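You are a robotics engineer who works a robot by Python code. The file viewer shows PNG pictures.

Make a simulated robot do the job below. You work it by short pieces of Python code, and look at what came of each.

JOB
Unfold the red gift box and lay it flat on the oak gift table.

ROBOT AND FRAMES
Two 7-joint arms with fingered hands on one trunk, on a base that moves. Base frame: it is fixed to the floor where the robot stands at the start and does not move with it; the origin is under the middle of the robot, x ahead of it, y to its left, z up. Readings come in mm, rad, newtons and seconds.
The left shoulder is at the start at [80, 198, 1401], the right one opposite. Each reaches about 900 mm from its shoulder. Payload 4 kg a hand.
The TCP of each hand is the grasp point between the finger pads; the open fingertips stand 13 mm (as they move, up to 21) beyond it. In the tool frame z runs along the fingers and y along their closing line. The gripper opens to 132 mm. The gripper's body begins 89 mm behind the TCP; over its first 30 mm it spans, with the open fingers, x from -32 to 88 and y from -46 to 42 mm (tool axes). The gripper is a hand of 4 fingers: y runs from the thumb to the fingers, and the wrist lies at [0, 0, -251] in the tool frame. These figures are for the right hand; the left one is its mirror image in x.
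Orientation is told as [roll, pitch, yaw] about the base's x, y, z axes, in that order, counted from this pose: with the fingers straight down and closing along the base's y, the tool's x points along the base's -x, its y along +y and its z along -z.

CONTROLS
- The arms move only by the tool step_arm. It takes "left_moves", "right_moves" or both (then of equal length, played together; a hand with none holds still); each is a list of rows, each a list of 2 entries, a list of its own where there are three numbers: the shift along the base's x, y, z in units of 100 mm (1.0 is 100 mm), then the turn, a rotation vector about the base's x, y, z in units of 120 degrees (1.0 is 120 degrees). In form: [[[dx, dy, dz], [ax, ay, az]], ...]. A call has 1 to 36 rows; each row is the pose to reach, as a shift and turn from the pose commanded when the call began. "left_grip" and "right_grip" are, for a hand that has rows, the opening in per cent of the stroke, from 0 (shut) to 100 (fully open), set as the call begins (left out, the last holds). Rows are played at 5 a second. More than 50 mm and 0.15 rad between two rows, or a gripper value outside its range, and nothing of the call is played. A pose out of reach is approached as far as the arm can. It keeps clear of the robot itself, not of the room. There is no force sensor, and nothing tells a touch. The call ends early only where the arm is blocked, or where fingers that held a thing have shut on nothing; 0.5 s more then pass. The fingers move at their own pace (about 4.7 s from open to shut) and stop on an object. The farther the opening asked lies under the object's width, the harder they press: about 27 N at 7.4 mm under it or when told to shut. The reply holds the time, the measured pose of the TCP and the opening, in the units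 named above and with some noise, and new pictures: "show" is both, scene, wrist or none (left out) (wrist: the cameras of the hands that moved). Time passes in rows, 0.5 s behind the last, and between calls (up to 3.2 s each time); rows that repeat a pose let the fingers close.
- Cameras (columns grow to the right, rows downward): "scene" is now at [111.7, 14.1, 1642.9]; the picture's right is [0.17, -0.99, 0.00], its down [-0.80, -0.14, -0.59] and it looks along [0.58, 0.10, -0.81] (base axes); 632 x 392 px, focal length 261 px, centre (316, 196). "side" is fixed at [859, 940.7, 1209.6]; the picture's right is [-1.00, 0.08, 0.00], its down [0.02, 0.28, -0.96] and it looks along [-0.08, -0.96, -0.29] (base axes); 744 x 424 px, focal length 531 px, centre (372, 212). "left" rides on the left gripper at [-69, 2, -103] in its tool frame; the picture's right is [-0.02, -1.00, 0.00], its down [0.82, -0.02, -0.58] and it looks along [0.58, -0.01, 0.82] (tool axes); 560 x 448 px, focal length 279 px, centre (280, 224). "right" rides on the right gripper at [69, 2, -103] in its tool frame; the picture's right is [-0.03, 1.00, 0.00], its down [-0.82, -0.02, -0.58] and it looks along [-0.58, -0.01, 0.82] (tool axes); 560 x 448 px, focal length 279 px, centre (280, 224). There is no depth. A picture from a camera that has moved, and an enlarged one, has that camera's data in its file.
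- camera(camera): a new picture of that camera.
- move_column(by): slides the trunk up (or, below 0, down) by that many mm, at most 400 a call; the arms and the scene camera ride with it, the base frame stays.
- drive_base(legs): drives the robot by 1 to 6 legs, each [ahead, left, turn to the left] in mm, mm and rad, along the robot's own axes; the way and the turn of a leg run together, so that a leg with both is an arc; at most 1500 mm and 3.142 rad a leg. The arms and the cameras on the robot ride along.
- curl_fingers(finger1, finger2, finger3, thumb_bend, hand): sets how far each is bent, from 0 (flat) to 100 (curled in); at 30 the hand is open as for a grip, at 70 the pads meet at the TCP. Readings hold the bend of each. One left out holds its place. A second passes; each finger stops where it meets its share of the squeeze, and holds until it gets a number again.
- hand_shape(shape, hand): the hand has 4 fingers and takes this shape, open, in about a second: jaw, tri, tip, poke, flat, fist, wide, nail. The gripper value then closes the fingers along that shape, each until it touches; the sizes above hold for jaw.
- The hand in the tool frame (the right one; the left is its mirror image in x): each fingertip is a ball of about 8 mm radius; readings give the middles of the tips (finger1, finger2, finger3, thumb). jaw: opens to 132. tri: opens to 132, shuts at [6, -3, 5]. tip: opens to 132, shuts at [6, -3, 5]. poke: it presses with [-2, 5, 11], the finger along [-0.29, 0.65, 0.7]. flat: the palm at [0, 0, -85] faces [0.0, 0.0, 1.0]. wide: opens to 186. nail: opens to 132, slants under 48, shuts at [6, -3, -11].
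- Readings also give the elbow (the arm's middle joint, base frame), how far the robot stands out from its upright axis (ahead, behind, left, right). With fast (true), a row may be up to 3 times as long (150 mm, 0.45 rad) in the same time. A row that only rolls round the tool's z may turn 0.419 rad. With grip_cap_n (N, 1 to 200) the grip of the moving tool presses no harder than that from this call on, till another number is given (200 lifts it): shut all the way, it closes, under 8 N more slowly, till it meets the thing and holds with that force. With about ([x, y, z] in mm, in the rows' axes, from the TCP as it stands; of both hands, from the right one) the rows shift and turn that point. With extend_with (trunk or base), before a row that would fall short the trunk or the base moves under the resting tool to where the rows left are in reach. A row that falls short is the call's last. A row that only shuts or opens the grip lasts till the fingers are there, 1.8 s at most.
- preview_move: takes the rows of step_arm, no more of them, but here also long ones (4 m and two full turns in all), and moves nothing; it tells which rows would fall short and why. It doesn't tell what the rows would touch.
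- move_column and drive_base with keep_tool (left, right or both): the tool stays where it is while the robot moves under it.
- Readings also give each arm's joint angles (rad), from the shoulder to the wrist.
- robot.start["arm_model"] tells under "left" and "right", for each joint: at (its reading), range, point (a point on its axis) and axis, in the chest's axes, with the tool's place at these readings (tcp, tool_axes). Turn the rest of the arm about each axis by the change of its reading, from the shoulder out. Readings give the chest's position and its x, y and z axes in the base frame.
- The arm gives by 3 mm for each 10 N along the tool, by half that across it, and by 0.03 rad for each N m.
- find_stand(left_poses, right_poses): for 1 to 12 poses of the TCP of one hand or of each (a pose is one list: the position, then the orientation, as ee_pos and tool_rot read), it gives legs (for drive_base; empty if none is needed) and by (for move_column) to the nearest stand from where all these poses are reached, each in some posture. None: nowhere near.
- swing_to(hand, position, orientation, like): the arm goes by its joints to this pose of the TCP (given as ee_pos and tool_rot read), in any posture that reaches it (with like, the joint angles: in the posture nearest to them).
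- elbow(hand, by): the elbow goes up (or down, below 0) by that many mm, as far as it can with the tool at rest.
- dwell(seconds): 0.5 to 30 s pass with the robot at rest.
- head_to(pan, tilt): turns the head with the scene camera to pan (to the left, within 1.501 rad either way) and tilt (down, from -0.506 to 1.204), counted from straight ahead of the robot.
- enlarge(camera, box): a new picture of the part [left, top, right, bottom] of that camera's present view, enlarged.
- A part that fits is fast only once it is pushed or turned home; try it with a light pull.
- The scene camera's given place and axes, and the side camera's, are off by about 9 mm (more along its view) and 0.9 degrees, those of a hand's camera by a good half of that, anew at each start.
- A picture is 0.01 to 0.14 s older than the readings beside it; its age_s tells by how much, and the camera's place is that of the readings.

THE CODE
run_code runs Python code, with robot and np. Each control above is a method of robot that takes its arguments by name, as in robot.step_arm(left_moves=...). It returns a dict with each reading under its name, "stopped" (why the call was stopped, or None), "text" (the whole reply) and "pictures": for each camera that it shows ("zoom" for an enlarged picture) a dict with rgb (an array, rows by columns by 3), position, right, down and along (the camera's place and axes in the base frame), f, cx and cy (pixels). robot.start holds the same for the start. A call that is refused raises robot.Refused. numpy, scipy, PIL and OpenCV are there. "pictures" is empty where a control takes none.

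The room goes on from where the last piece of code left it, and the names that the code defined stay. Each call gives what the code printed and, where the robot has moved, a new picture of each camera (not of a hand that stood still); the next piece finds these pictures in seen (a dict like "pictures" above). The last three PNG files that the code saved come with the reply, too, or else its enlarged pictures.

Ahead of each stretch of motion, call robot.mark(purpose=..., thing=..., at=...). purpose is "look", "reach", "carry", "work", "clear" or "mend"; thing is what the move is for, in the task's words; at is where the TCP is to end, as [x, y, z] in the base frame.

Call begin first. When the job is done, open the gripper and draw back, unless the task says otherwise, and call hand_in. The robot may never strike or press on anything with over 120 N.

Request:
begin()

```text
The code runs in /workdir/runs/start0.
time_s: 0.0
left_ee_pos: [400.3, 290.8, 1022.2]
left_tool_rot: [0.002, 0.002, -0.001]
left_opening: 131.9
left_shape: jaw
left_bend: [30.0, 30.0, 30.0, 30.0]
left_fingertips: [[-17.8, 73.9, 5.3], [17.5, 74.0, 4.9], [18.1, -74.3, 5.4], [-18.0, -74.2, 4.3]]
left_joint angles: [0.281, -0.712, 1.534, 1.155, 1.068, -2.608, 2.358]
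left_elbow: [115.0, 206.6, 1184.9]
right_ee_pos: [372.8, -107.0, 1021.3]
right_tool_rot: [-0.001, 0.001, 0.0]
right_opening: 131.7
right_shape: jaw
right_bend: [30.0, 30.0, 30.0, 30.0]
right_fingertips: [[18.1, 73.6, 5.1], [-17.4, 74.1, 4.6], [-17.9, -74.1, 5.1], [18.4, -73.8, 4.9]]
right_joint angles: [-0.302, -0.712, 1.363, 1.41, 1.847, 2.861, 0.579]
right_elbow: [101.0, -192.4, 1162.3]
trunk travel left (down, up): [-811.0, 29.0]
robot x, y, heading: [2.3, 1.7, -0.001]
stands out: [495.0, 275.0, 374.0, 299.0]
chest position: [1.3, 0.6, 1400.3]
chest axes: [[1.0, 0.0, -0.0011], [0.0, 1.0, -0.0003], [0.0011, 0.0003, 1.0]]
head pan, tilt: [0.169, 0.937]
at 0 s; pictures: scene, right, left, side
```

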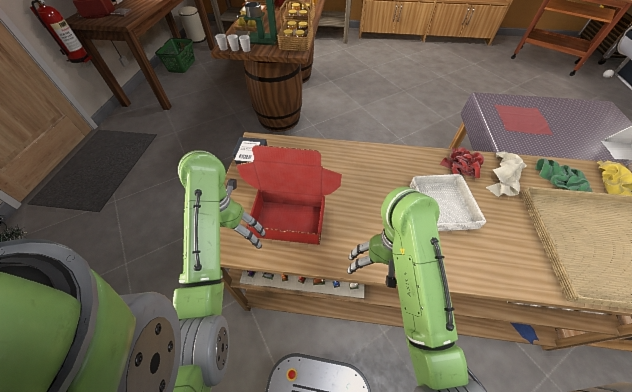

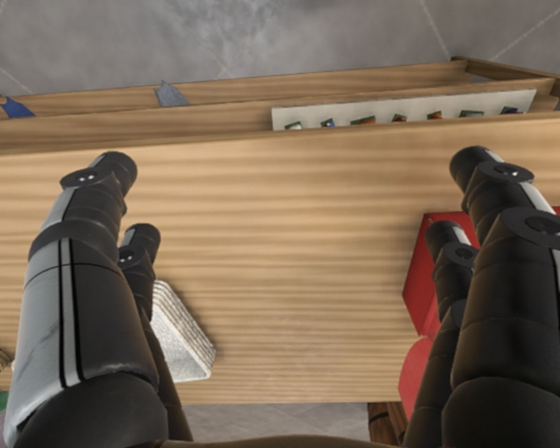

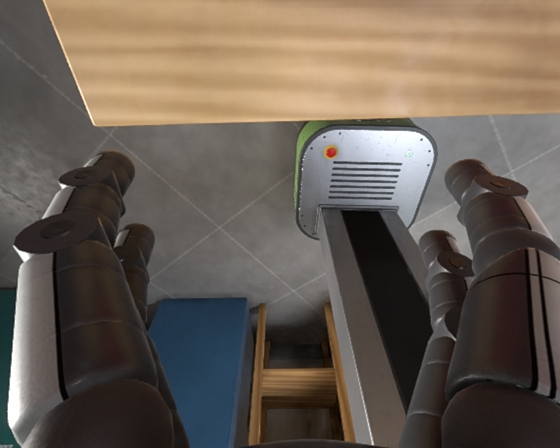

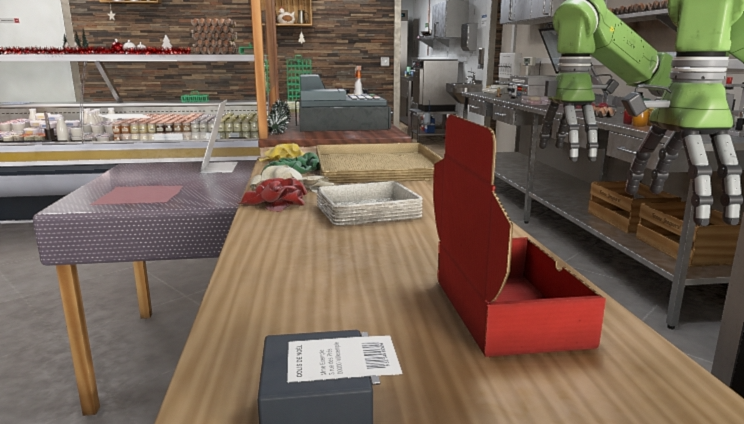

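```python
from PIL import Image
print(robot.start.keys())
print(robot.start['arm_model'])
def save(p,name): Image.fromarray(p['rgb']).save(name)
r=robot.enlarge(camera='scene',box=[225,130,355,255]); save(r['pictures']['zoom'],'a.png'); z1=r['pictures']['zoom']
print({k:v for k,v in z1.items() if k!='rgb'}, z1['rgb'].shape)
r=robot.enlarge(camera='side',box=[420,220,620,370]); save(r['pictures']['zoom'],'b.png'); z2=r['pictures']['zoom']
print({k:v for k,v in z2.items() if k!='rgb'}, z2['rgb'].shape)
r=robot.enlarge(camera='side',box=[400,100,640,370]); save(r['pictures']['zoom'],'c.png'); z3=r['pictures']['zoom']
print({k:v for k,v in z3.items() if k!='rgb'}, z3['rgb'].shape)
```

```text
dict_keys(['stopped', 'text', 'time_s', 'left_ee_pos', 'left_tool_rot', 'left_opening', 'left_shape', 'left_bend', 'left_fingertips', 'left_joint angles', 'left_elbow', 'right_ee_pos', 'right_tool_rot', 'right_opening', 'right_shape', 'right_bend', 'right_fingertips', 'right_joint angles', 'right_elbow', 'trunk travel left (down, up)', 'robot x, y, heading', 'stands out', 'chest position', 'chest axes', 'head pan, tilt', 'pictures', 'arm_model'])
{'left': {'at': [0.28152, -0.71175, 1.53432, 1.15558, 1.06849, -2.60665, 2.35794], 'range': [[-1.8675, 1.8675], [-1.15192, 2.16421], [-0.45379, 1.65806], [0.03491, 2.56563], [-2.86234, 2.86234], [-2.86234, 2.86234], [-3.00197, 3.00197]], 'point': [[78.3, 197.1, 100.3], [78.4, 197.1, 0.3], [-26.8, 166.7, -127.0], [115.1, 207.7, -214.7], [214.9, 236.6, -208.9], [397.8, 289.5, -126.5], [398.0, 289.6, -196.5]], 'axis': [[-0.0011, -0.0003, 1.0], [0.2778, -0.9606, 0.0], [0.2778, -0.9606, 0.0], [0.2778, -0.9606, 0.0], [-0.8815, -0.2549, -0.3974], [-0.6148, -0.6118, 0.4977], [-0.0023, -0.0017, 1.0]], 'slides': [False, False, False, False, False, False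, False], 'tcp': [398.4, 289.9, -377.8], 'tool_axes': [[-1.0, 0.0006, -0.0023], [0.0006, 1.0, 0.0017], [0.0023, 0.0017, -1.0]]}, 'right': {'at': [-0.30264, -0.71244, 1.36258, 1.4104, 1.84708, 2.8599, 0.57893], 'range': [[-1.8675, 1.8675], [-1.15192, 2.16421], [-0.45379, 1.65806], [0.03491, 2.56563], [-2.86234, 2.86234], [-2.86234, 2.86234], [-3.00197, 3.00197]], 'point': [[78.3, -198.0, 100.2], [78.4, -198.0, 0.2], [-26.3, -230.6, -127.0], [98.3, -191.8, -238.8], [196.7, -161.0, -224.5], [371.4, -106.5, -126.7], [371.4, -106.5, -196.7]], 'axis': [[0.0011, 0.0003, -1.0], [0.298, -0.9546, 0.0001], [0.298, -0.9546, 0.0001], [0.298, -0.9546, 0.0001], [0.8419, 0.2628, 0.4714], [0.7255, 0.4739, -0.499], [0.0013, 0.0005, -1.0]], 'slides': [False, False, False, False, False, False, False], 'tcp': [371.7, -106.4, -378.1], 'tool_axes': [[-1.0, 0.0001, -0.0013], [0.0001, 1.0, 0.0005], [0.0013, 0.0005, -1.0]]}}
{'position': array([ 111.7,   14.1, 1642.9]), 'right': array([ 1.678e-01, -9.858e-01,  1.000e-04]), 'down': array([-0.7953, -0.1355, -0.5908]), 'along': array([ 0.5825,  0.0991, -0.8068]), 'f': 817.6, 'cx': 397.5, 'cy': 207.0, 'age_s': 0.039} (392, 632, 3)
{'position': array([ 859. ,  940.7, 1209.6]), 'right': array([-0.9966,  0.0822,  0.    ]), 'down': array([ 0.0235,  0.2845, -0.9584]), 'along': array([-0.0788, -0.9552, -0.2854]), 'f': 1500.1, 'cx': -46.3, 'cy': -22.6, 'age_s': 0.044} (424, 744, 3)
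{'position': array([ 859. ,  940.7, 1209.6]), 'right': array([-0.9966,  0.0822,  0.    ]), 'down': array([ 0.0235,  0.2845, -0.9584]), 'along': array([-0.0788, -0.9552, -0.2854]), 'f': 833.4, 'cx': 159.8, 'cy': 175.9, 'age_s': 0.044} (424, 744, 3)
at 0 s; pictures: a.png, b.png, c.png
```

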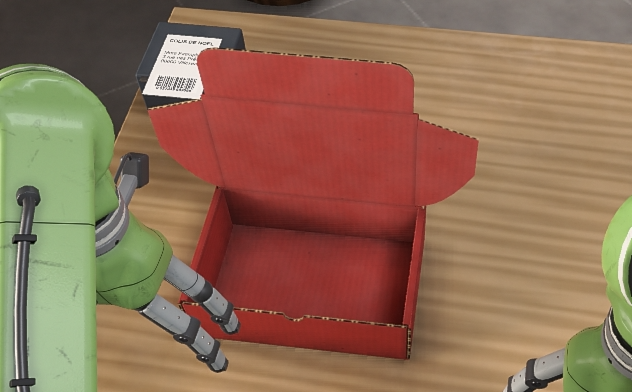

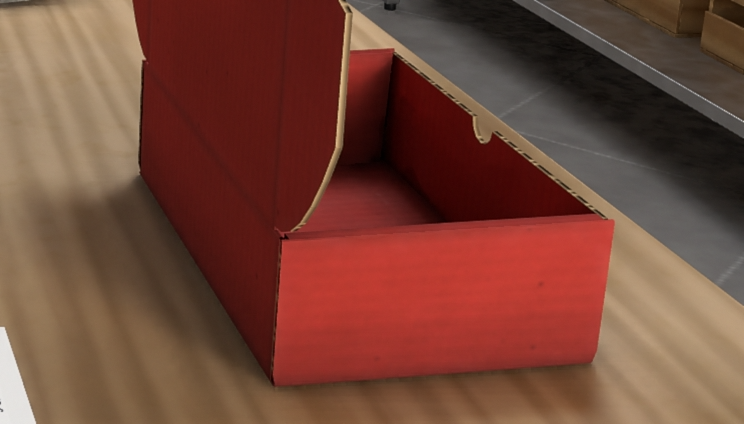

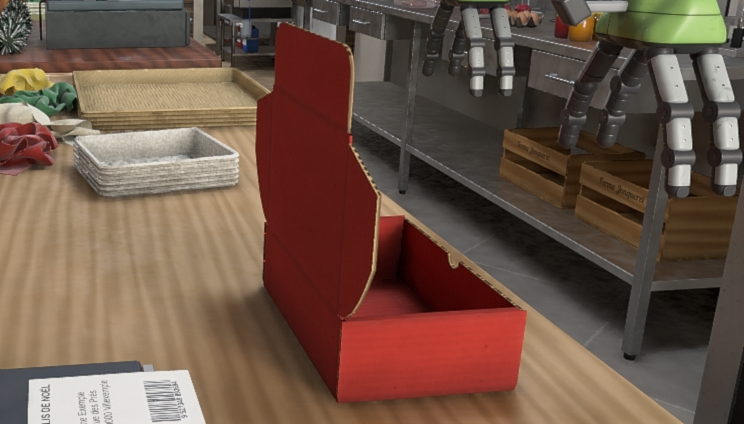

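```python
import cv2
def zoom(cam,box,name,scale=2,gamma=1.0):
    r=robot.enlarge(camera=cam,box=box); p=r['pictures']['zoom']
    im=p['rgb']
    if gamma!=1: im=(255*(im/255.)**gamma).astype(np.uint8)
    im=cv2.resize(im,None,fx=scale,fy=scale,interpolation=cv2.INTER_CUBIC)
    Image.fromarray(im).save(name)
    q=dict(p); q['rgb']=im; q['f']=p['f']*scale; q['cx']=p['cx']*scale; q['cy']=p['cy']*scale
    return q
za=zoom('scene',[240,180,335,250],'a.png',2,0.7)
zb=zoom('side',[425,225,620,365],'b.png',2,0.7)
zc=zoom('right',[380,190,560,420],'c.png',2,0.8)
for z in (za,zb,zc): print({k:v for k,v in z.items() if k!='rgb'})
```

```text
{'position': array([ 111.7,   14.1, 1642.9]), 'right': array([ 1.678e-01, -9.858e-01,  1.000e-04]), 'down': array([-0.7953, -0.1355, -0.5908]), 'along': array([ 0.5825,  0.0991, -0.8068]), 'f': 2919.8, 'cx': 951.2, 'cy': 179.2, 'age_s': 0.039}
{'position': array([ 859. ,  940.7, 1209.6]), 'right': array([-0.9966,  0.0822,  0.    ]), 'down': array([ 0.0235,  0.2845, -0.9584]), 'along': array([-0.0788, -0.9552, -0.2854]), 'f': 3214.4, 'cx': -167.6, 'cy': -78.8, 'age_s': 0.044}
{'position': array([ 304.8, -104.5, 1126.3]), 'right': array([ 2.570e-02,  9.997e-01, -5.000e-04]), 'down': array([ 0.8165, -0.0208,  0.5769]), 'along': array([ 0.5767, -0.0153, -0.8168]), 'f': 1087.4, 'cx': 29.2, 'cy': 132.4, 'age_s': 0.031}
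at 0 s; pictures: a.png, b.png, c.png
```

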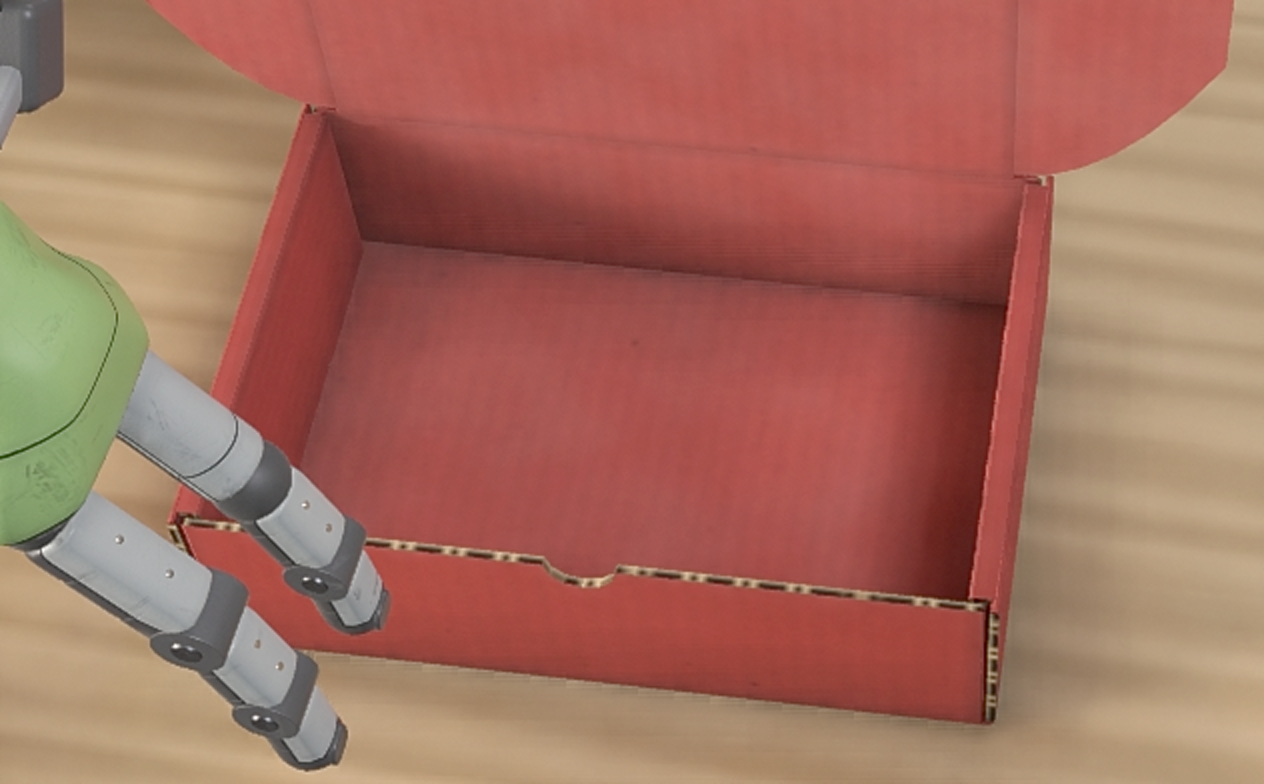

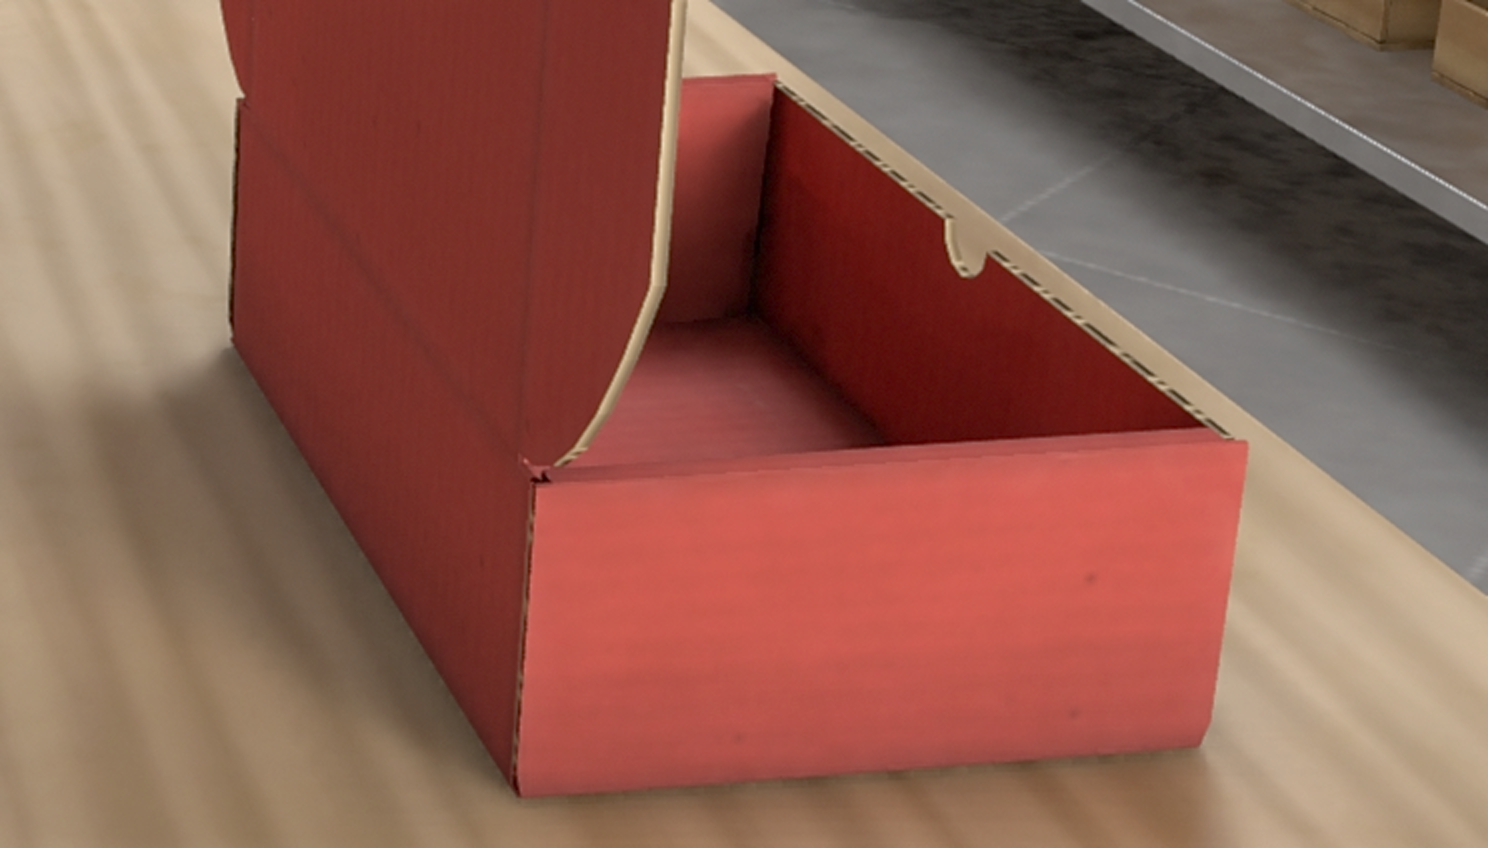

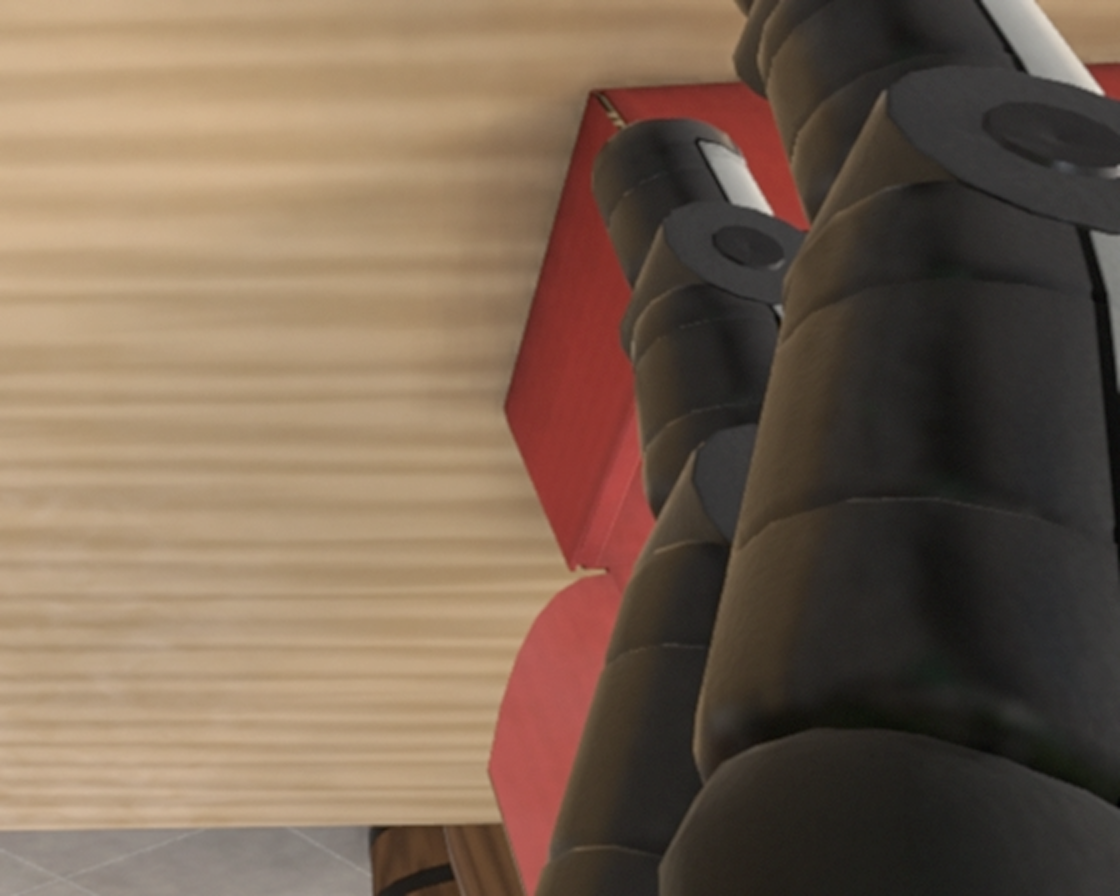

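```python
np.set_printoptions(precision=1,suppress=True)
def ray(p,u,v):
    d=np.array(p['along'])+np.array(p['right'])*(u-p['cx'])/p['f']+np.array(p['down'])*(v-p['cy'])/p['f']
    return np.array(p['position'],float),d/np.linalg.norm(d)
def tri(*obs):
    A=np.zeros((3,3));b=np.zeros(3);R=[]
    for p,u,v in obs:
        o,d=ray(p,u,v);M=np.eye(3)-np.outer(d,d);A+=M;b+=M@o;R.append((o,M))
    x=np.linalg.solve(A,b)
    return x,[round(float(np.linalg.norm(M@(x-o))),1) for o,M in R]
def onz(p,u,v,z):
    o,d=ray(p,u,v);return o+d*(z-o[2])/d[2]
def proj(p,X):
    d=np.array(X,float)-p['position'];w=d@p['along']
    return np.array([p['cx']+p['f']*(d@p['right'])/w,p['cy']+p['f']*(d@p['down'])/w]).T
print('back-left top',tri((za,306,105),(zb,535,483)))
print('front-left top',tri((za,170,522),(zb,1247,442)))
print('front-right top',tri((za,1000,606),(zb,775,74)))
print('back-right top',tri((za,1053,178),(zb,238,98),(zc,572,570)))
print('back-right top',tri((za,1053,178),(zc,572,570)))
print('back-right top',tri((zb,238,98),(zc,572,570)))
print('front-right bot',tri((za,993,722),(zc,591,91)))
print('back-right bot',tri((zb,231,342),(zc,505,408)))
S=robot.start['pictures']
print('lid top left',tri((z1,200,52),(z3,352,50)))
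print('lid top right',tri((z1,410,70),(z3,281,24)))
print('lid crease left',tri((z1,203,96),(z3,350,140)))
print('flap tip left',tri((z1,149,110),(z3,380,198)))
print('flap tip right',tri((z1,478,141),(z3,258,100)))
```

```text
back-left top (array([651.6, 317.9, 890.4]), [2.2, 2.2])
front-left top (array([490.7, 311.8, 892.8]), [1.5, 1.5])
front-right top (array([505.8,  66.5, 893.9]), [0.7, 0.7])
back-right top (array([665. ,  77.5, 894.3]), [6.4, 5.1, 5.1])
back-right top (array([648.3,  73.2, 907.6]), [0.1, 0.1])
back-right top (array([669.9,  83.1, 895.9]), [2.0, 2.0])
front-right bot (array([494.5,  66.3, 840.8]), [0.4, 0.4])
back-right bot (array([669.6,  85.2, 820.8]), [2.0, 2.0])
lid top left (array([ 647.2,  290.8, 1112.9]), [5.4, 5.4])
lid top right (array([ 660.2,   93.5, 1111. ]), [6.2, 6.2])
lid crease left (array([ 650.6,  303.8, 1044.3]), [2.4, 2.4])
flap tip left (array([ 645.9,  366.7, 1016.1]), [1.5, 1.5])
flap tip right (array([ 666.4,   23. , 1017.8]), [6.7, 6.7])
at 0 s; pictures: none, as the robot has not moved
```

```python
from scipy.spatial.transform import Rotation as Rot
R0=np.diag([-1.,1,-1])
def toolR(rpy): return Rot.from_euler('xyz',rpy).as_matrix()@R0
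def tips(r,h):
    return np.array(r[h+'_ee_pos'])+np.array(r[h+'_fingertips'])@toolR(r[h+'_tool_rot']).T
def draw(p,pts,name,rad=None,col=(0,255,255)):
    im=p['rgb'].copy()
    for X in pts:
        u=proj(p,X)
        rr=3 if rad is None else int(rad*p['f']/((np.array(X)-p['position'])@p['along']))
        cv2.circle(im,(int(round(u[0])),int(round(u[1]))),rr,col,1)
    Image.fromarray(im).save(name)
st=robot.start
T=np.vstack([tips(st,'left'),tips(st,'right')]);print(T)
zd=zoom('side',[530,100,744,235],'a.png',2,0.7); draw(zd,T,'a.png',8)
ze=zoom('scene',[225,205,385,290],'b.png',2,0.8); draw(ze,T,'b.png',8)
zf=zoom('scene',[190,110,510,310],'c.png',2,0.9)
```

```text
[[ 418.2  364.7 1017. ]
 [ 382.9  364.8 1017.5]
 [ 382.1  216.5 1016.7]
 [ 418.2  216.6 1017.7]
 [ 354.7  -33.4 1016.1]
 [ 390.2  -32.9 1016.6]
 [ 390.7 -181.1 1016.3]
 [ 354.4 -180.8 1016.5]]
at 0 s; pictures: a.png, b.png, c.png
```

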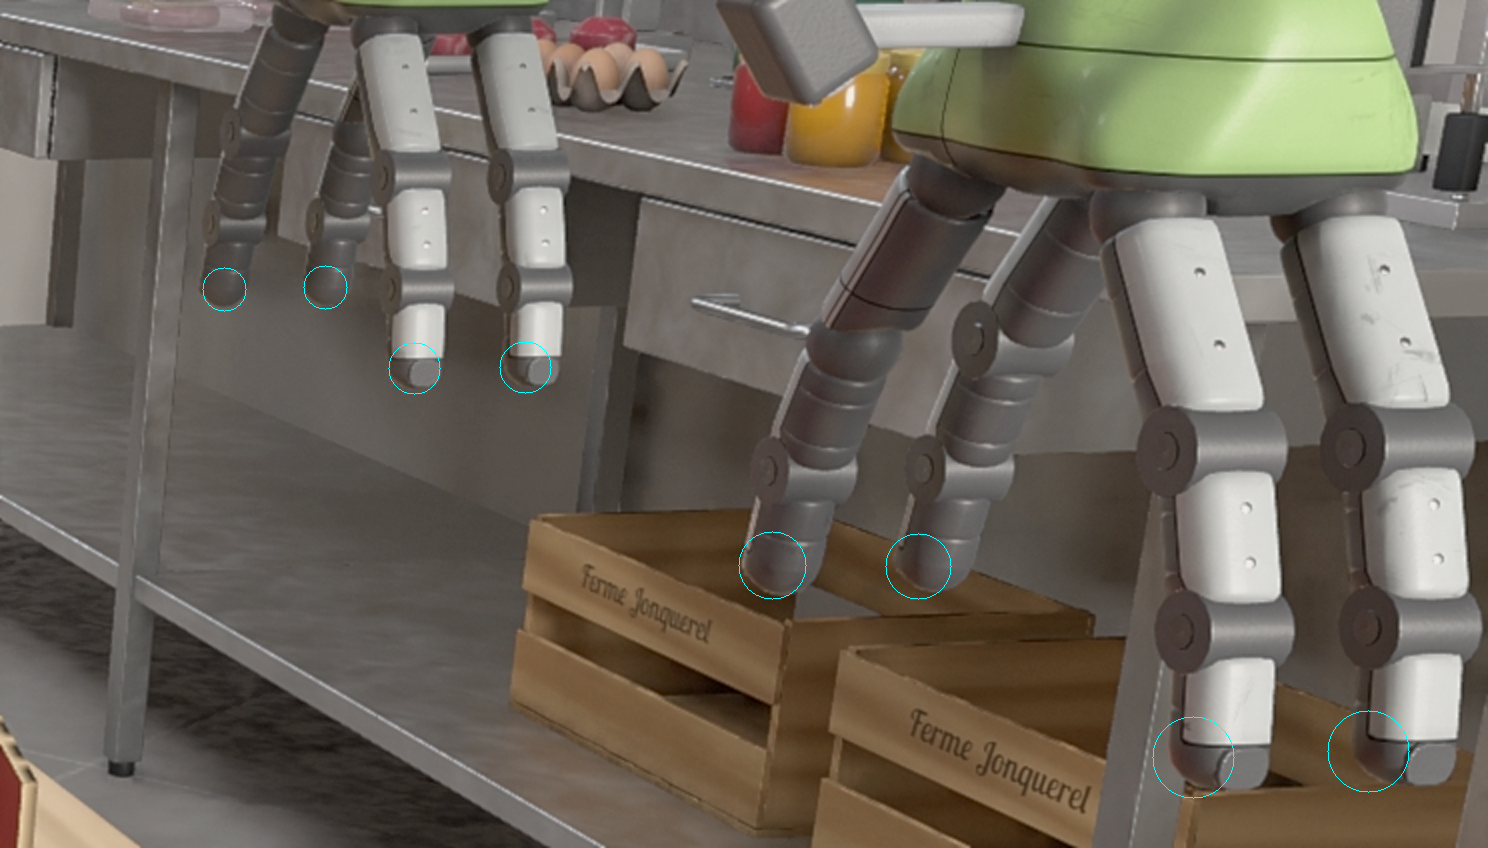

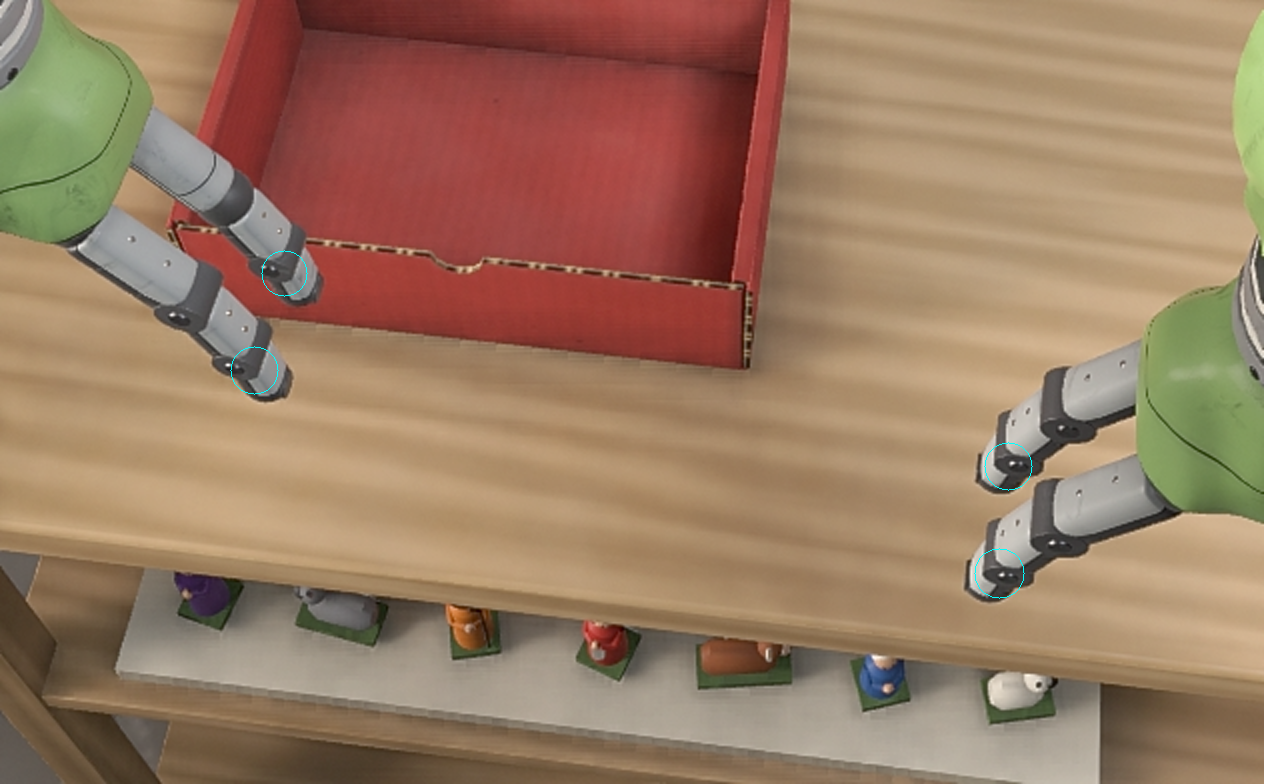

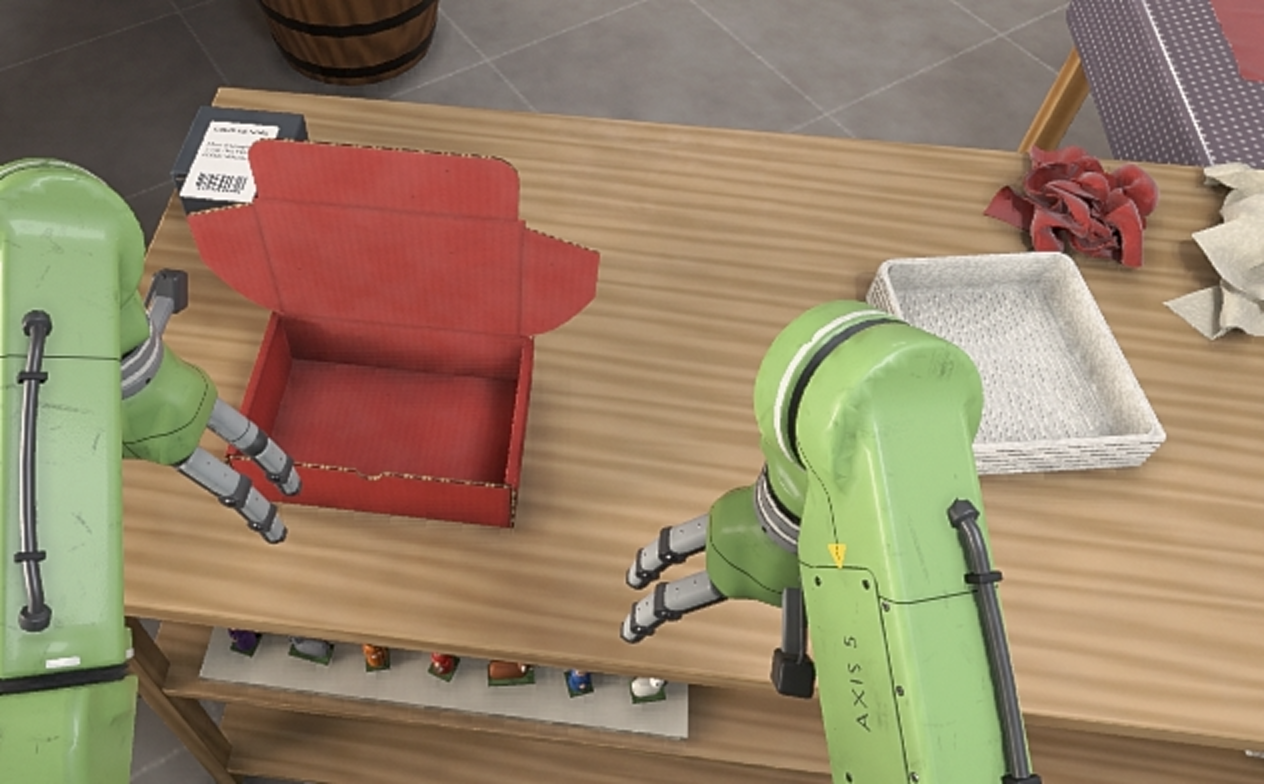

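```python
from scipy.optimize import least_squares
def corr(p,c):
    # c: shift (cam axes), rot (cam axes), focal scale
    A=np.array([p['right'],p['down'],p['along']]).T
    q=dict(p); q['position']=np.array(p['position'])+A@c[:3]
    B=A@Rot.from_rotvec(c[3:6]).as_matrix()
    q['right'],q['down'],q['along']=B.T; q['f']=p['f']*(1+c[6]); return q
cams=['scene','side','right','left']
def boxpt(b,a,s,t):
    x,y,z,yaw,W,L,H=b
    c,sn=np.cos(yaw),np.sin(yaw)
    return np.array([x+c*a*W/2-sn*s*L/2,y+sn*a*W/2+c*s*L/2,z+t*H])
obs_tip=[('side',zd,T[i],uv) for i,uv in enumerate([(1213,750),(1398,745),(934,558),(782,558),(530,363),(416,365),(223,287),(327,285)])]
obs_tip+=[('scene',ze,T[2],(265,378)),('scene',ze,T[3],(296,281)),('scene',ze,T[4],(993,577)),('scene',ze,T[5],(1003,468))]
obs_box=[('scene',za,(1,1,1),(306,104)),('scene',za,(-1,1,1),(169,524)),('scene',za,(-1,-1,1),(1000,610)),('scene',za,(1,-1,1),(1054,176)),('scene',za,(-1,-1,0),(995,724)),
('side',zb,(1,1,1),(530,481)),('side',zb,(-1,1,1),(1248,440)),('side',zb,(-1,-1,1),(777,73)),('side',zb,(1,-1,1),(237,98)),('side',zb,(1,-1,0),(230,341)),('side',zb,(1,1,0),(517,799)),('side',zb,(-1,1,0),(1208,747)),
('right',zc,(-1,-1,0),(590,91)),('right',zc,(1,-1,0),(504,408)),('right',zc,(1,-1,1),(573,573))]
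obs_free=[[('scene',z1,(149,110)),('side',z3,(380,198))],[('scene',z1,(478,141)),('side',z3,(258,100))]]
def res(v):
    C={n:v[7*i:7*i+7] for i,n in enumerate(cams)}; b=v[28:35]; out=[]
    for n in cams:
        k=1 if n in('scene','side') else .55
        out+=list(C[n]/(k*np.array([6,6,10,.01,.01,.01,.015])))
    def e(n,p,X,uv,s):
        q=corr(p,C[n]); d=(X-q['position'])@q['along']
        return list((proj(q,X)-uv)*d/q['f']/s)
    for n,p,X,uv in obs_tip: out+=e(n,p,X,uv,1.2)
    for n,p,k,uv in obs_box: out+=e(n,p,boxpt(b,*k),uv,1.)
    for i,o in enumerate(obs_free):
        for n,p,uv in o: out+=e(n,p,v[35+3*i:38+3*i],uv,2.)
    return np.array(out)
v0=np.r_[np.zeros(28),580,195,825,0.05,160,245,68,646,366,1016,666,23,1017]
sol=least_squares(res,v0,x_scale='jac'); v=sol.x
np.set_printoptions(precision=3)
print(v[:28].reshape(4,7)); print(v[28:35]); print(v[35:]); 
print(np.sqrt(np.diag(np.linalg.inv(sol.jac.T@sol.jac)))[28:35])
np.set_printoptions(precision=1)
print(sol.fun[28:].reshape(-1,2).T)
CC={n:v[7*i:7*i+7] for i,n in enumerate(cams)}; B0=v[28:35]; zt=B0[2]
q=corr(zf,CC['scene'])
for n,uv in dict(backleft=(219,88),back2=(1020,152),front1=(128,605),front2=(770,678),left=(146,255),basketFL=(975,474),basketFR=(1145,465),red=(985,213)).items(): print(n,onz(q,*uv,zt))
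print('front-left',onz(corr(S['left'],CC['left']),94,126,zt),onz(corr(S['left'],CC['left']),559,114,zt),onz(corr(S['left'],CC['left']),42,0,zt))
q=corr(S['right'],CC['right'])
for uv in [(0,155),(559,112),(200,404),(400,401),(212,378),(215,352),(168,283)]: print(uv,onz(q,*uv,zt))
print('printer',tri((corr(zf,CC['scene']),303,115),(corr(S['side'],CC['side']),265,336)))
```

```text
[[ 0.785  0.493 -9.013  0.008 -0.002  0.001 -0.01 ]
 [ 4.278  5.466  8.873  0.007  0.003  0.002  0.015]
 [-5.166 -0.685  0.408 -0.003 -0.006 -0.002 -0.   ]
 [-0.     0.     0.    -0.    -0.    -0.     0.   ]]
[579.98  195.908 822.701   0.047 159.868 248.716  74.394]
[ 650.265  375.638 1019.609  666.456   24.313 1021.024]
[1.397 1.189 1.558 0.003 1.045 1.236 0.823]
[[ 0.5 -0.5 -0.3  0.1 -0.1  0.2  0.  -0.2  0.  -0.2  0.5  0.  -0.   0.4
  -0.5 -0.3  0.2  1.1 -0.2  0.2  0.3 -0.2 -0.5 -0.2 -0.6 -0.5  0.7 -0.4
  -0.6  0.2  0.3]
 [ 0.  -0.3  0.4  0.2  0.1 -0.2 -0.1 -0.2 -0.3  0.4 -0.3  0.9 -0.1 -0.7
   0.2 -0.1  0.1  0.8  0.1 -0.1 -0.2 -0.1 -0.1 -0.1 -0.8  0.8 -0.1  0.6
  -0.4 -0.4  0.3]]
backleft [1037.9  527.2  822.7]
back2 [1084.  -442.7  822.7]
front1 [380.3 381.1 822.7]
front2 [ 409.  -158.6  822.7]
left [759.4 513.8 822.7]
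basketFL [ 631.2 -343.6  822.7]
basketFR [ 667.3 -500.4  822.7]
red [ 975.2 -390.7  822.7]
front-left [377.9 489.5 822.7] [402.4   0.7 822.7] [483.1 495.9 822.7]
(0, 155) [ 415.7 -434.1  822.7]
(559, 112) [384.7 173.6 822.7]
(200, 404) [1060.2 -330.2  822.7]
(400, 401) [1049.5  157.2  822.7]
(212, 378) [ 931.3 -278.5  822.7]
(215, 352) [ 827.6 -255.   822.7]
(168, 283) [ 629.3 -296.9  822.7]
printer (array([928.8, 374.9, 894.7]), [0.3, 0.3])
at 0 s; pictures: none, as the robot has not moved
```

```python
sc=corr(S['scene'],CC['scene']); sd=corr(S['side'],CC['side'])
print('button',tri((sc,292,374),(S['left'],331,153)))
zb_=tri((sc,292,374),(S['left'],331,153))[0][2]
print('base front',onz(sc,318,356,zb_))
zp=zoom('side',[240,310,420,424],'a.png',2,0.7)
zq=zoom('scene',[225,130,285,175],'b.png',2,0.7)
zr=zoom('scene',[245,185,275,225],'c.png',2,0.6)
def rpy(R): return Rot.from_matrix(R@R0.T).as_euler('xyz')
def ori(h,lean=0,fwd=0,yaw=None,spin=0):
    # lean: top of hand outward (deg); fwd: fingers point forward (deg)
    yaw=B0[3] if yaw is None else yaw
    s=1 if h=='left' else -1
    R=Rot.from_euler('z',yaw)*Rot.from_euler('x',-s*np.radians(lean))*Rot.from_euler('y',-np.radians(fwd))*Rot.from_euler('z',(np.pi if h=='left' else 0)+np.radians(spin))
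    return R.as_matrix()@R0
def P(h,p,**k): return list(map(float,list(p)+list(rpy(ori(h,**k)))))
yc=155
L=[P('left',[575,yc+119,885],lean=-20),P('left',[575,yc+119,895],lean=30),P('left',[575,yc+20,838],lean=20),P('left',[565,yc+260,838]),P('left',[700,yc+100,870],fwd=15),P('left',[450,yc+150,838])]
Rr=[P('right',[585,yc-119,885],lean=-20),P('right',[585,yc-119,895],lean=30),P('right',[575,yc-20,838],lean=20),P('right',[595,yc-260,838]),P('right',[710,yc-100,870],fwd=15),P('right',[460,yc-150,838])]
print(robot.find_stand(left_poses=L,right_poses=Rr)['text'])
```

```text
button (array([140.2, 125.1, 262.4]), [3.8, 3.8])
base front [224.4  25.8 262.4]
legs: [[75.0, 75.0, 0.0]]
by: -200.0
at 0 s; pictures: scene, side, a.png, b.png, c.png
```

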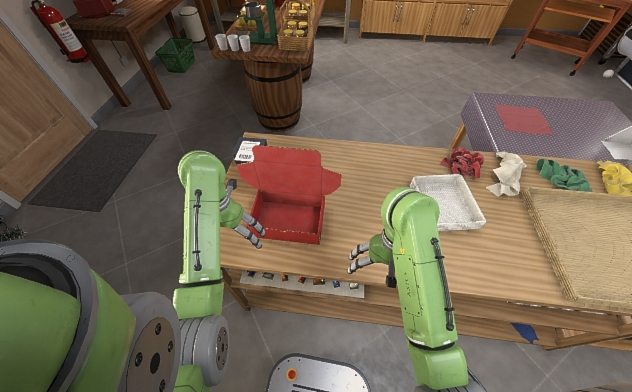

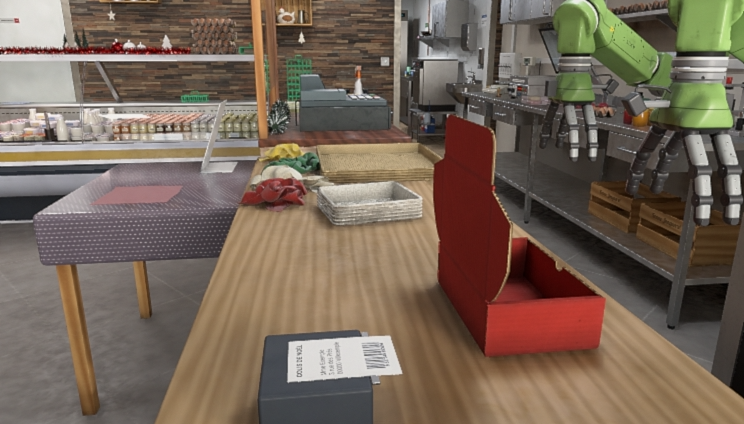

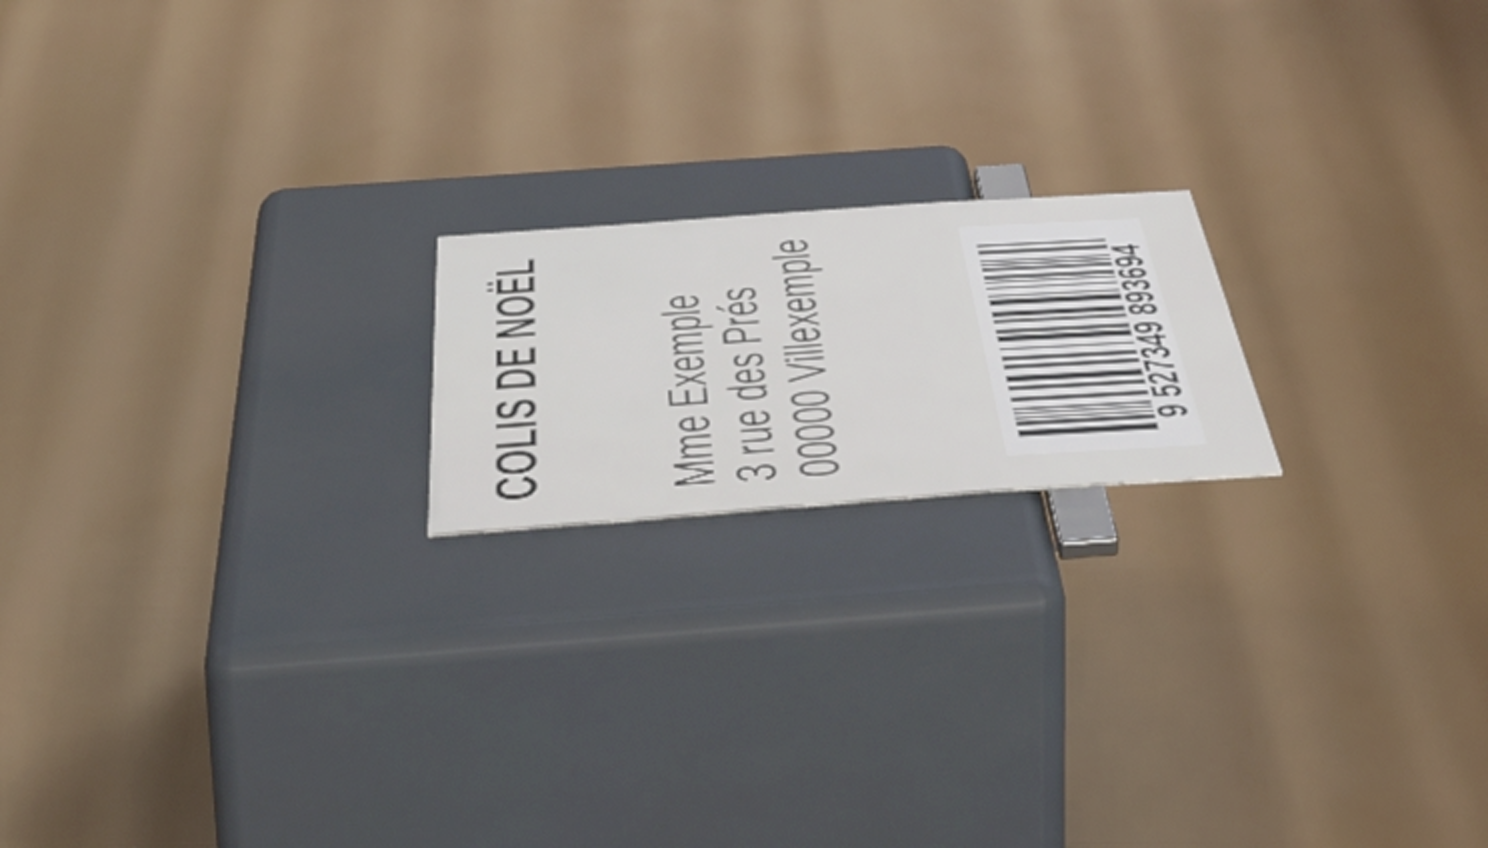

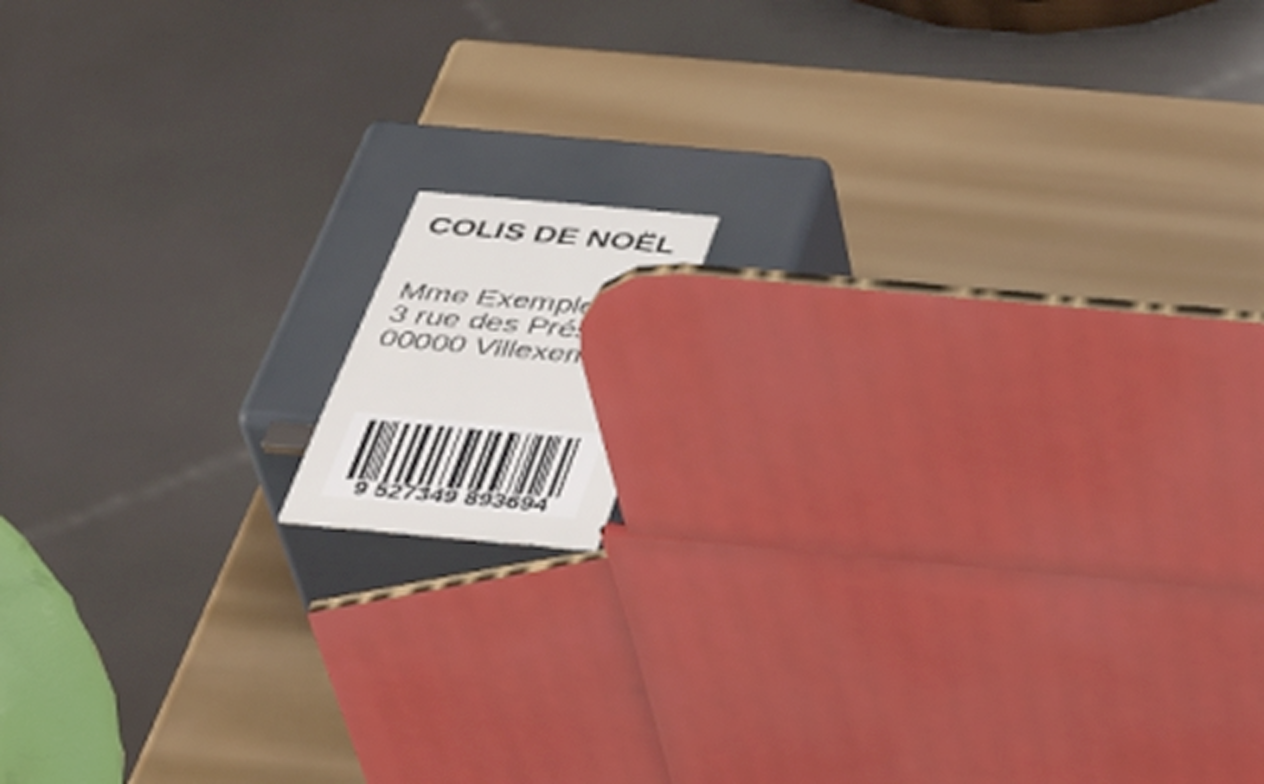

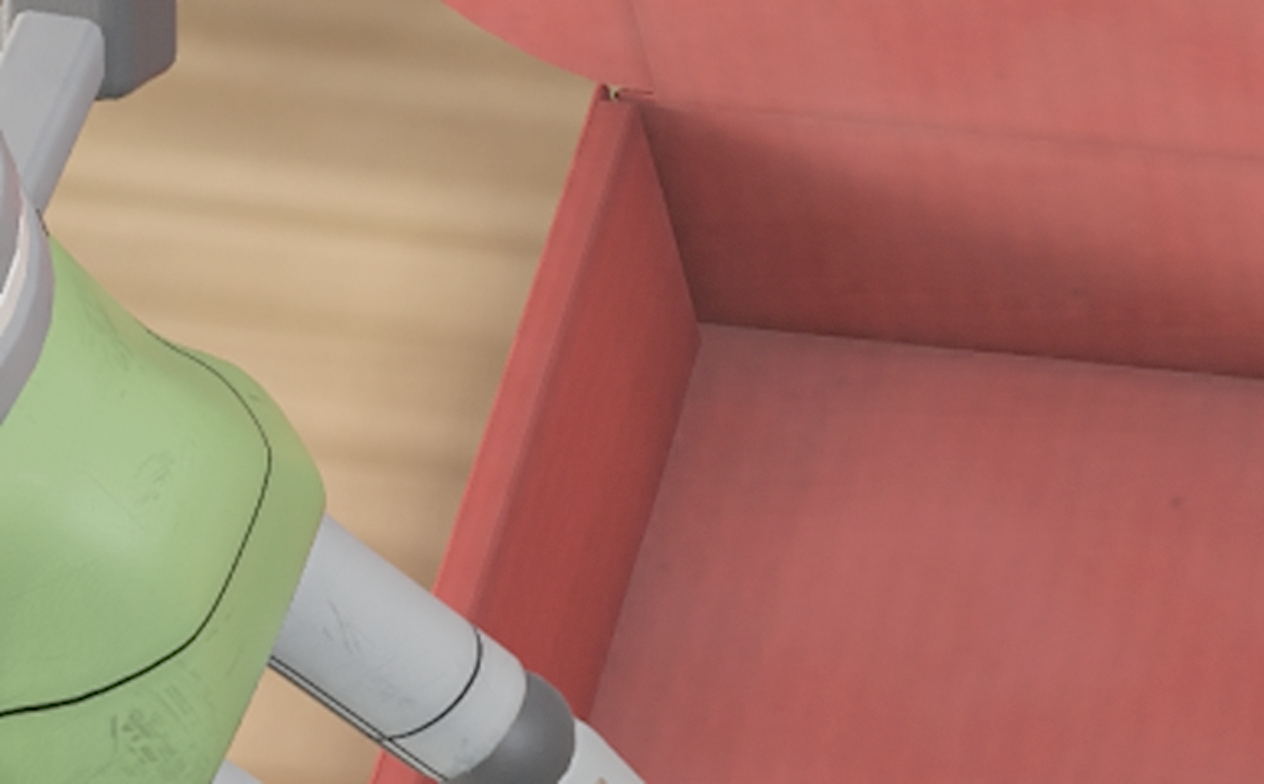

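```python
a=corr(zq,CC['scene']); b=corr(zp,CC['side'])
print('printer BR',tri((a,828,160),(b,265,192)),'BL',tri((a,372,124),(b,212,668)),'FL',tri((a,243,413),(b,1055,598)))
print('FR',onz(b,962,147,895))
AM=st['arm_model']
def fk(h,q):
    m=AM[h]; R=np.eye(3); t=np.zeros(3); pts=[]
    for i in range(7):
        ax=np.array(m['axis'][i]); ax/=np.linalg.norm(ax); p=np.array(m['point'][i])
        pts.append(R@p+t)
        Ri=Rot.from_rotvec(ax*(q[i]-m['at'][i])).as_matrix()
        t=R@(p-Ri@p)+t; R=R@Ri
    return R@np.array(m['tcp'])+t, R@np.array(m['tool_axes']).T, np.array(pts)
def ik(h,p,R,chest,q0=None,yaw=0):
    Rz=Rot.from_euler('z',yaw).as_matrix()
    p=Rz.T@(np.array(p)-chest); R=Rz.T@R
    lo,hi=np.array(AM[h]['range']).T
    if q0 is None: q0={'right':[-0.3,-0.3,1.0,1.0,1.7,2.2,0.5],'left':[0.0,-0.3,1.0,1.0,1.0,-2.2,-0.7]}[h]
    q0=np.clip(q0,lo+.03,hi-.03)
    def f(q):
        a,b,_=fk(h,q); return np.r_[a-p,200*Rot.from_matrix(b@R.T).as_rotvec(),0.5*(q-q0)]
    s=least_squares(f,q0,bounds=(lo+.02,hi-.02)); return s.x,np.linalg.norm(s.fun[:6])
np.set_printoptions(precision=2)
for ch in ([70,150,1400],[70,150,1340],[70,150,1280]):
    print(ch)
    for h,PP in (('left',L),('right',Rr)):
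        for p in PP:
            q,e=ik(h,p[:3],toolR(p[3:]),np.array(ch)); print(h,np.array(p[:3]),q,round(e,1))
```

```text
printer BR (array([928.6, 374.2, 894.9]), [0.3, 0.3]) BL (array([923.4, 492.3, 893.8]), [0.6, 0.6]) FL (array([817.5, 487. , 894.5]), [1.4, 1.4])
FR [820.9 369.9 895. ]
[70, 150, 1400]
left [575. 274. 885.] [-0.35  0.03  0.78  0.8   0.44 -2.17 -0.44] 0.0
left [575. 274. 895.] [ 0.12 -0.13  0.85  0.9   1.2  -2.03 -0.93] 0.0
left [575. 175. 838.] [-0.2  -0.03  0.71  0.84  0.87 -1.73 -0.82] 0.0
left [565. 415. 838.] [ 0.16 -0.09  0.74  0.93  0.62 -1.93 -1.06] 0.0
left [700. 255. 870.] [-0.19  0.26  0.56  0.74  0.4  -1.56 -0.86] 0.0
left [450. 305. 838.] [-0.14 -0.57  0.91  1.28  0.65 -1.97 -0.74] 0.0
right [585.  36. 885.] [-0.37  0.09  0.68  0.86  2.05  2.17  1.1 ] 0.0
right [585.  36. 895.] [ 0.09  0.41 -0.2   1.55  2.84  2.28  0.72] 1.2
right [575. 135. 838.] [-0.23  0.41 -0.21  1.45  2.84  1.94  1.14] 3.2
right [ 595. -105.  838.] [0.13 0.05 0.65 0.86 2.53 1.9  0.79] 0.0
right [710.  55. 870.] [-0.2   0.33  0.48  0.74  2.65  1.55  1.27] 0.0
right [460.   5. 838.] [-0.17 -0.49  0.81  1.32  2.47  2.01  1.02] 0.0
[70, 150, 1340]
left [575. 274. 885.] [-0.35 -0.03  0.96  0.82  0.57 -2.4  -0.34] 0.0
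left [575. 274. 895.] [ 0.12 -0.19  1.04  0.91  1.32 -2.21 -0.76] 0.0
left [575. 175. 838.] [-0.2  -0.11  0.87  0.91  0.97 -1.94 -0.67] 0.0
left [565. 415. 838.] [ 0.16 -0.15  0.89  0.99  0.75 -2.16 -0.93] 0.0
left [700. 255. 870.] [-0.19  0.2   0.7   0.82  0.49 -1.77 -0.78] 0.0
left [450. 305. 838.] [-0.14 -0.65  1.05  1.36  0.78 -2.2  -0.61] 0.0
right [585.  36. 885.] [-0.37  0.04  0.85  0.9   1.89  2.4   0.9 ] 0.0
right [585.  36. 895.] [ 0.09 -0.04  0.83  1.    2.83  2.32  0.71] 0.0
right [575. 135. 838.] [-0.22 -0.02  0.73  0.99  2.82  2.01  1.11] 0.0
right [ 595. -105.  838.] [ 0.13 -0.01  0.79  0.94  2.4   2.14  0.66] 0.0
right [710.  55. 870.] [-0.2   0.28  0.61  0.84  2.55  1.77  1.17] 0.0
right [460.   5. 838.] [-0.17 -0.53  0.91  1.43  2.32  2.27  0.87] 0.0
[70, 150, 1280]
left [575. 274. 885.] [-0.35 -0.07  1.18  0.73  0.71 -2.59 -0.23] 0.0
left [575. 274. 895.] [ 0.12 -0.24  1.25  0.85  1.44 -2.37 -0.6 ] 0.0
left [575. 175. 838.] [-0.2  -0.16  1.04  0.93  1.07 -2.12 -0.52] 0.0
left [565. 415. 838.] [ 0.16 -0.19  1.06  1.    0.89 -2.38 -0.79] 0.0
left [700. 255. 870.] [-0.19  0.19  0.82  0.85  0.59 -1.97 -0.69] 0.0
left [450. 305. 838.] [-0.14 -0.73  1.26  1.36  0.92 -2.42 -0.46] 0.0
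right [585.  36. 885.] [-0.37 -0.01  1.07  0.82  1.72  2.6   0.7 ] 0.0
right [585.  36. 895.] [ 0.09 -0.04  0.94  1.05  2.67  2.57  0.61] 0.0
right [575. 135. 838.] [-0.22 -0.04  0.83  1.07  2.69  2.24  1.03] 0.0
right [ 595. -105.  838.] [ 0.13 -0.04  0.94  0.96  2.25  2.37  0.51] 0.0
right [710.  55. 870.] [-0.2   0.27  0.71  0.89  2.45  1.98  1.06] 0.0
right [460.   5. 838.] [-0.17 -0.59  1.08  1.45  2.12  2.55  0.67] 0.0
at 0 s; pictures: none, as the robot has not moved
```

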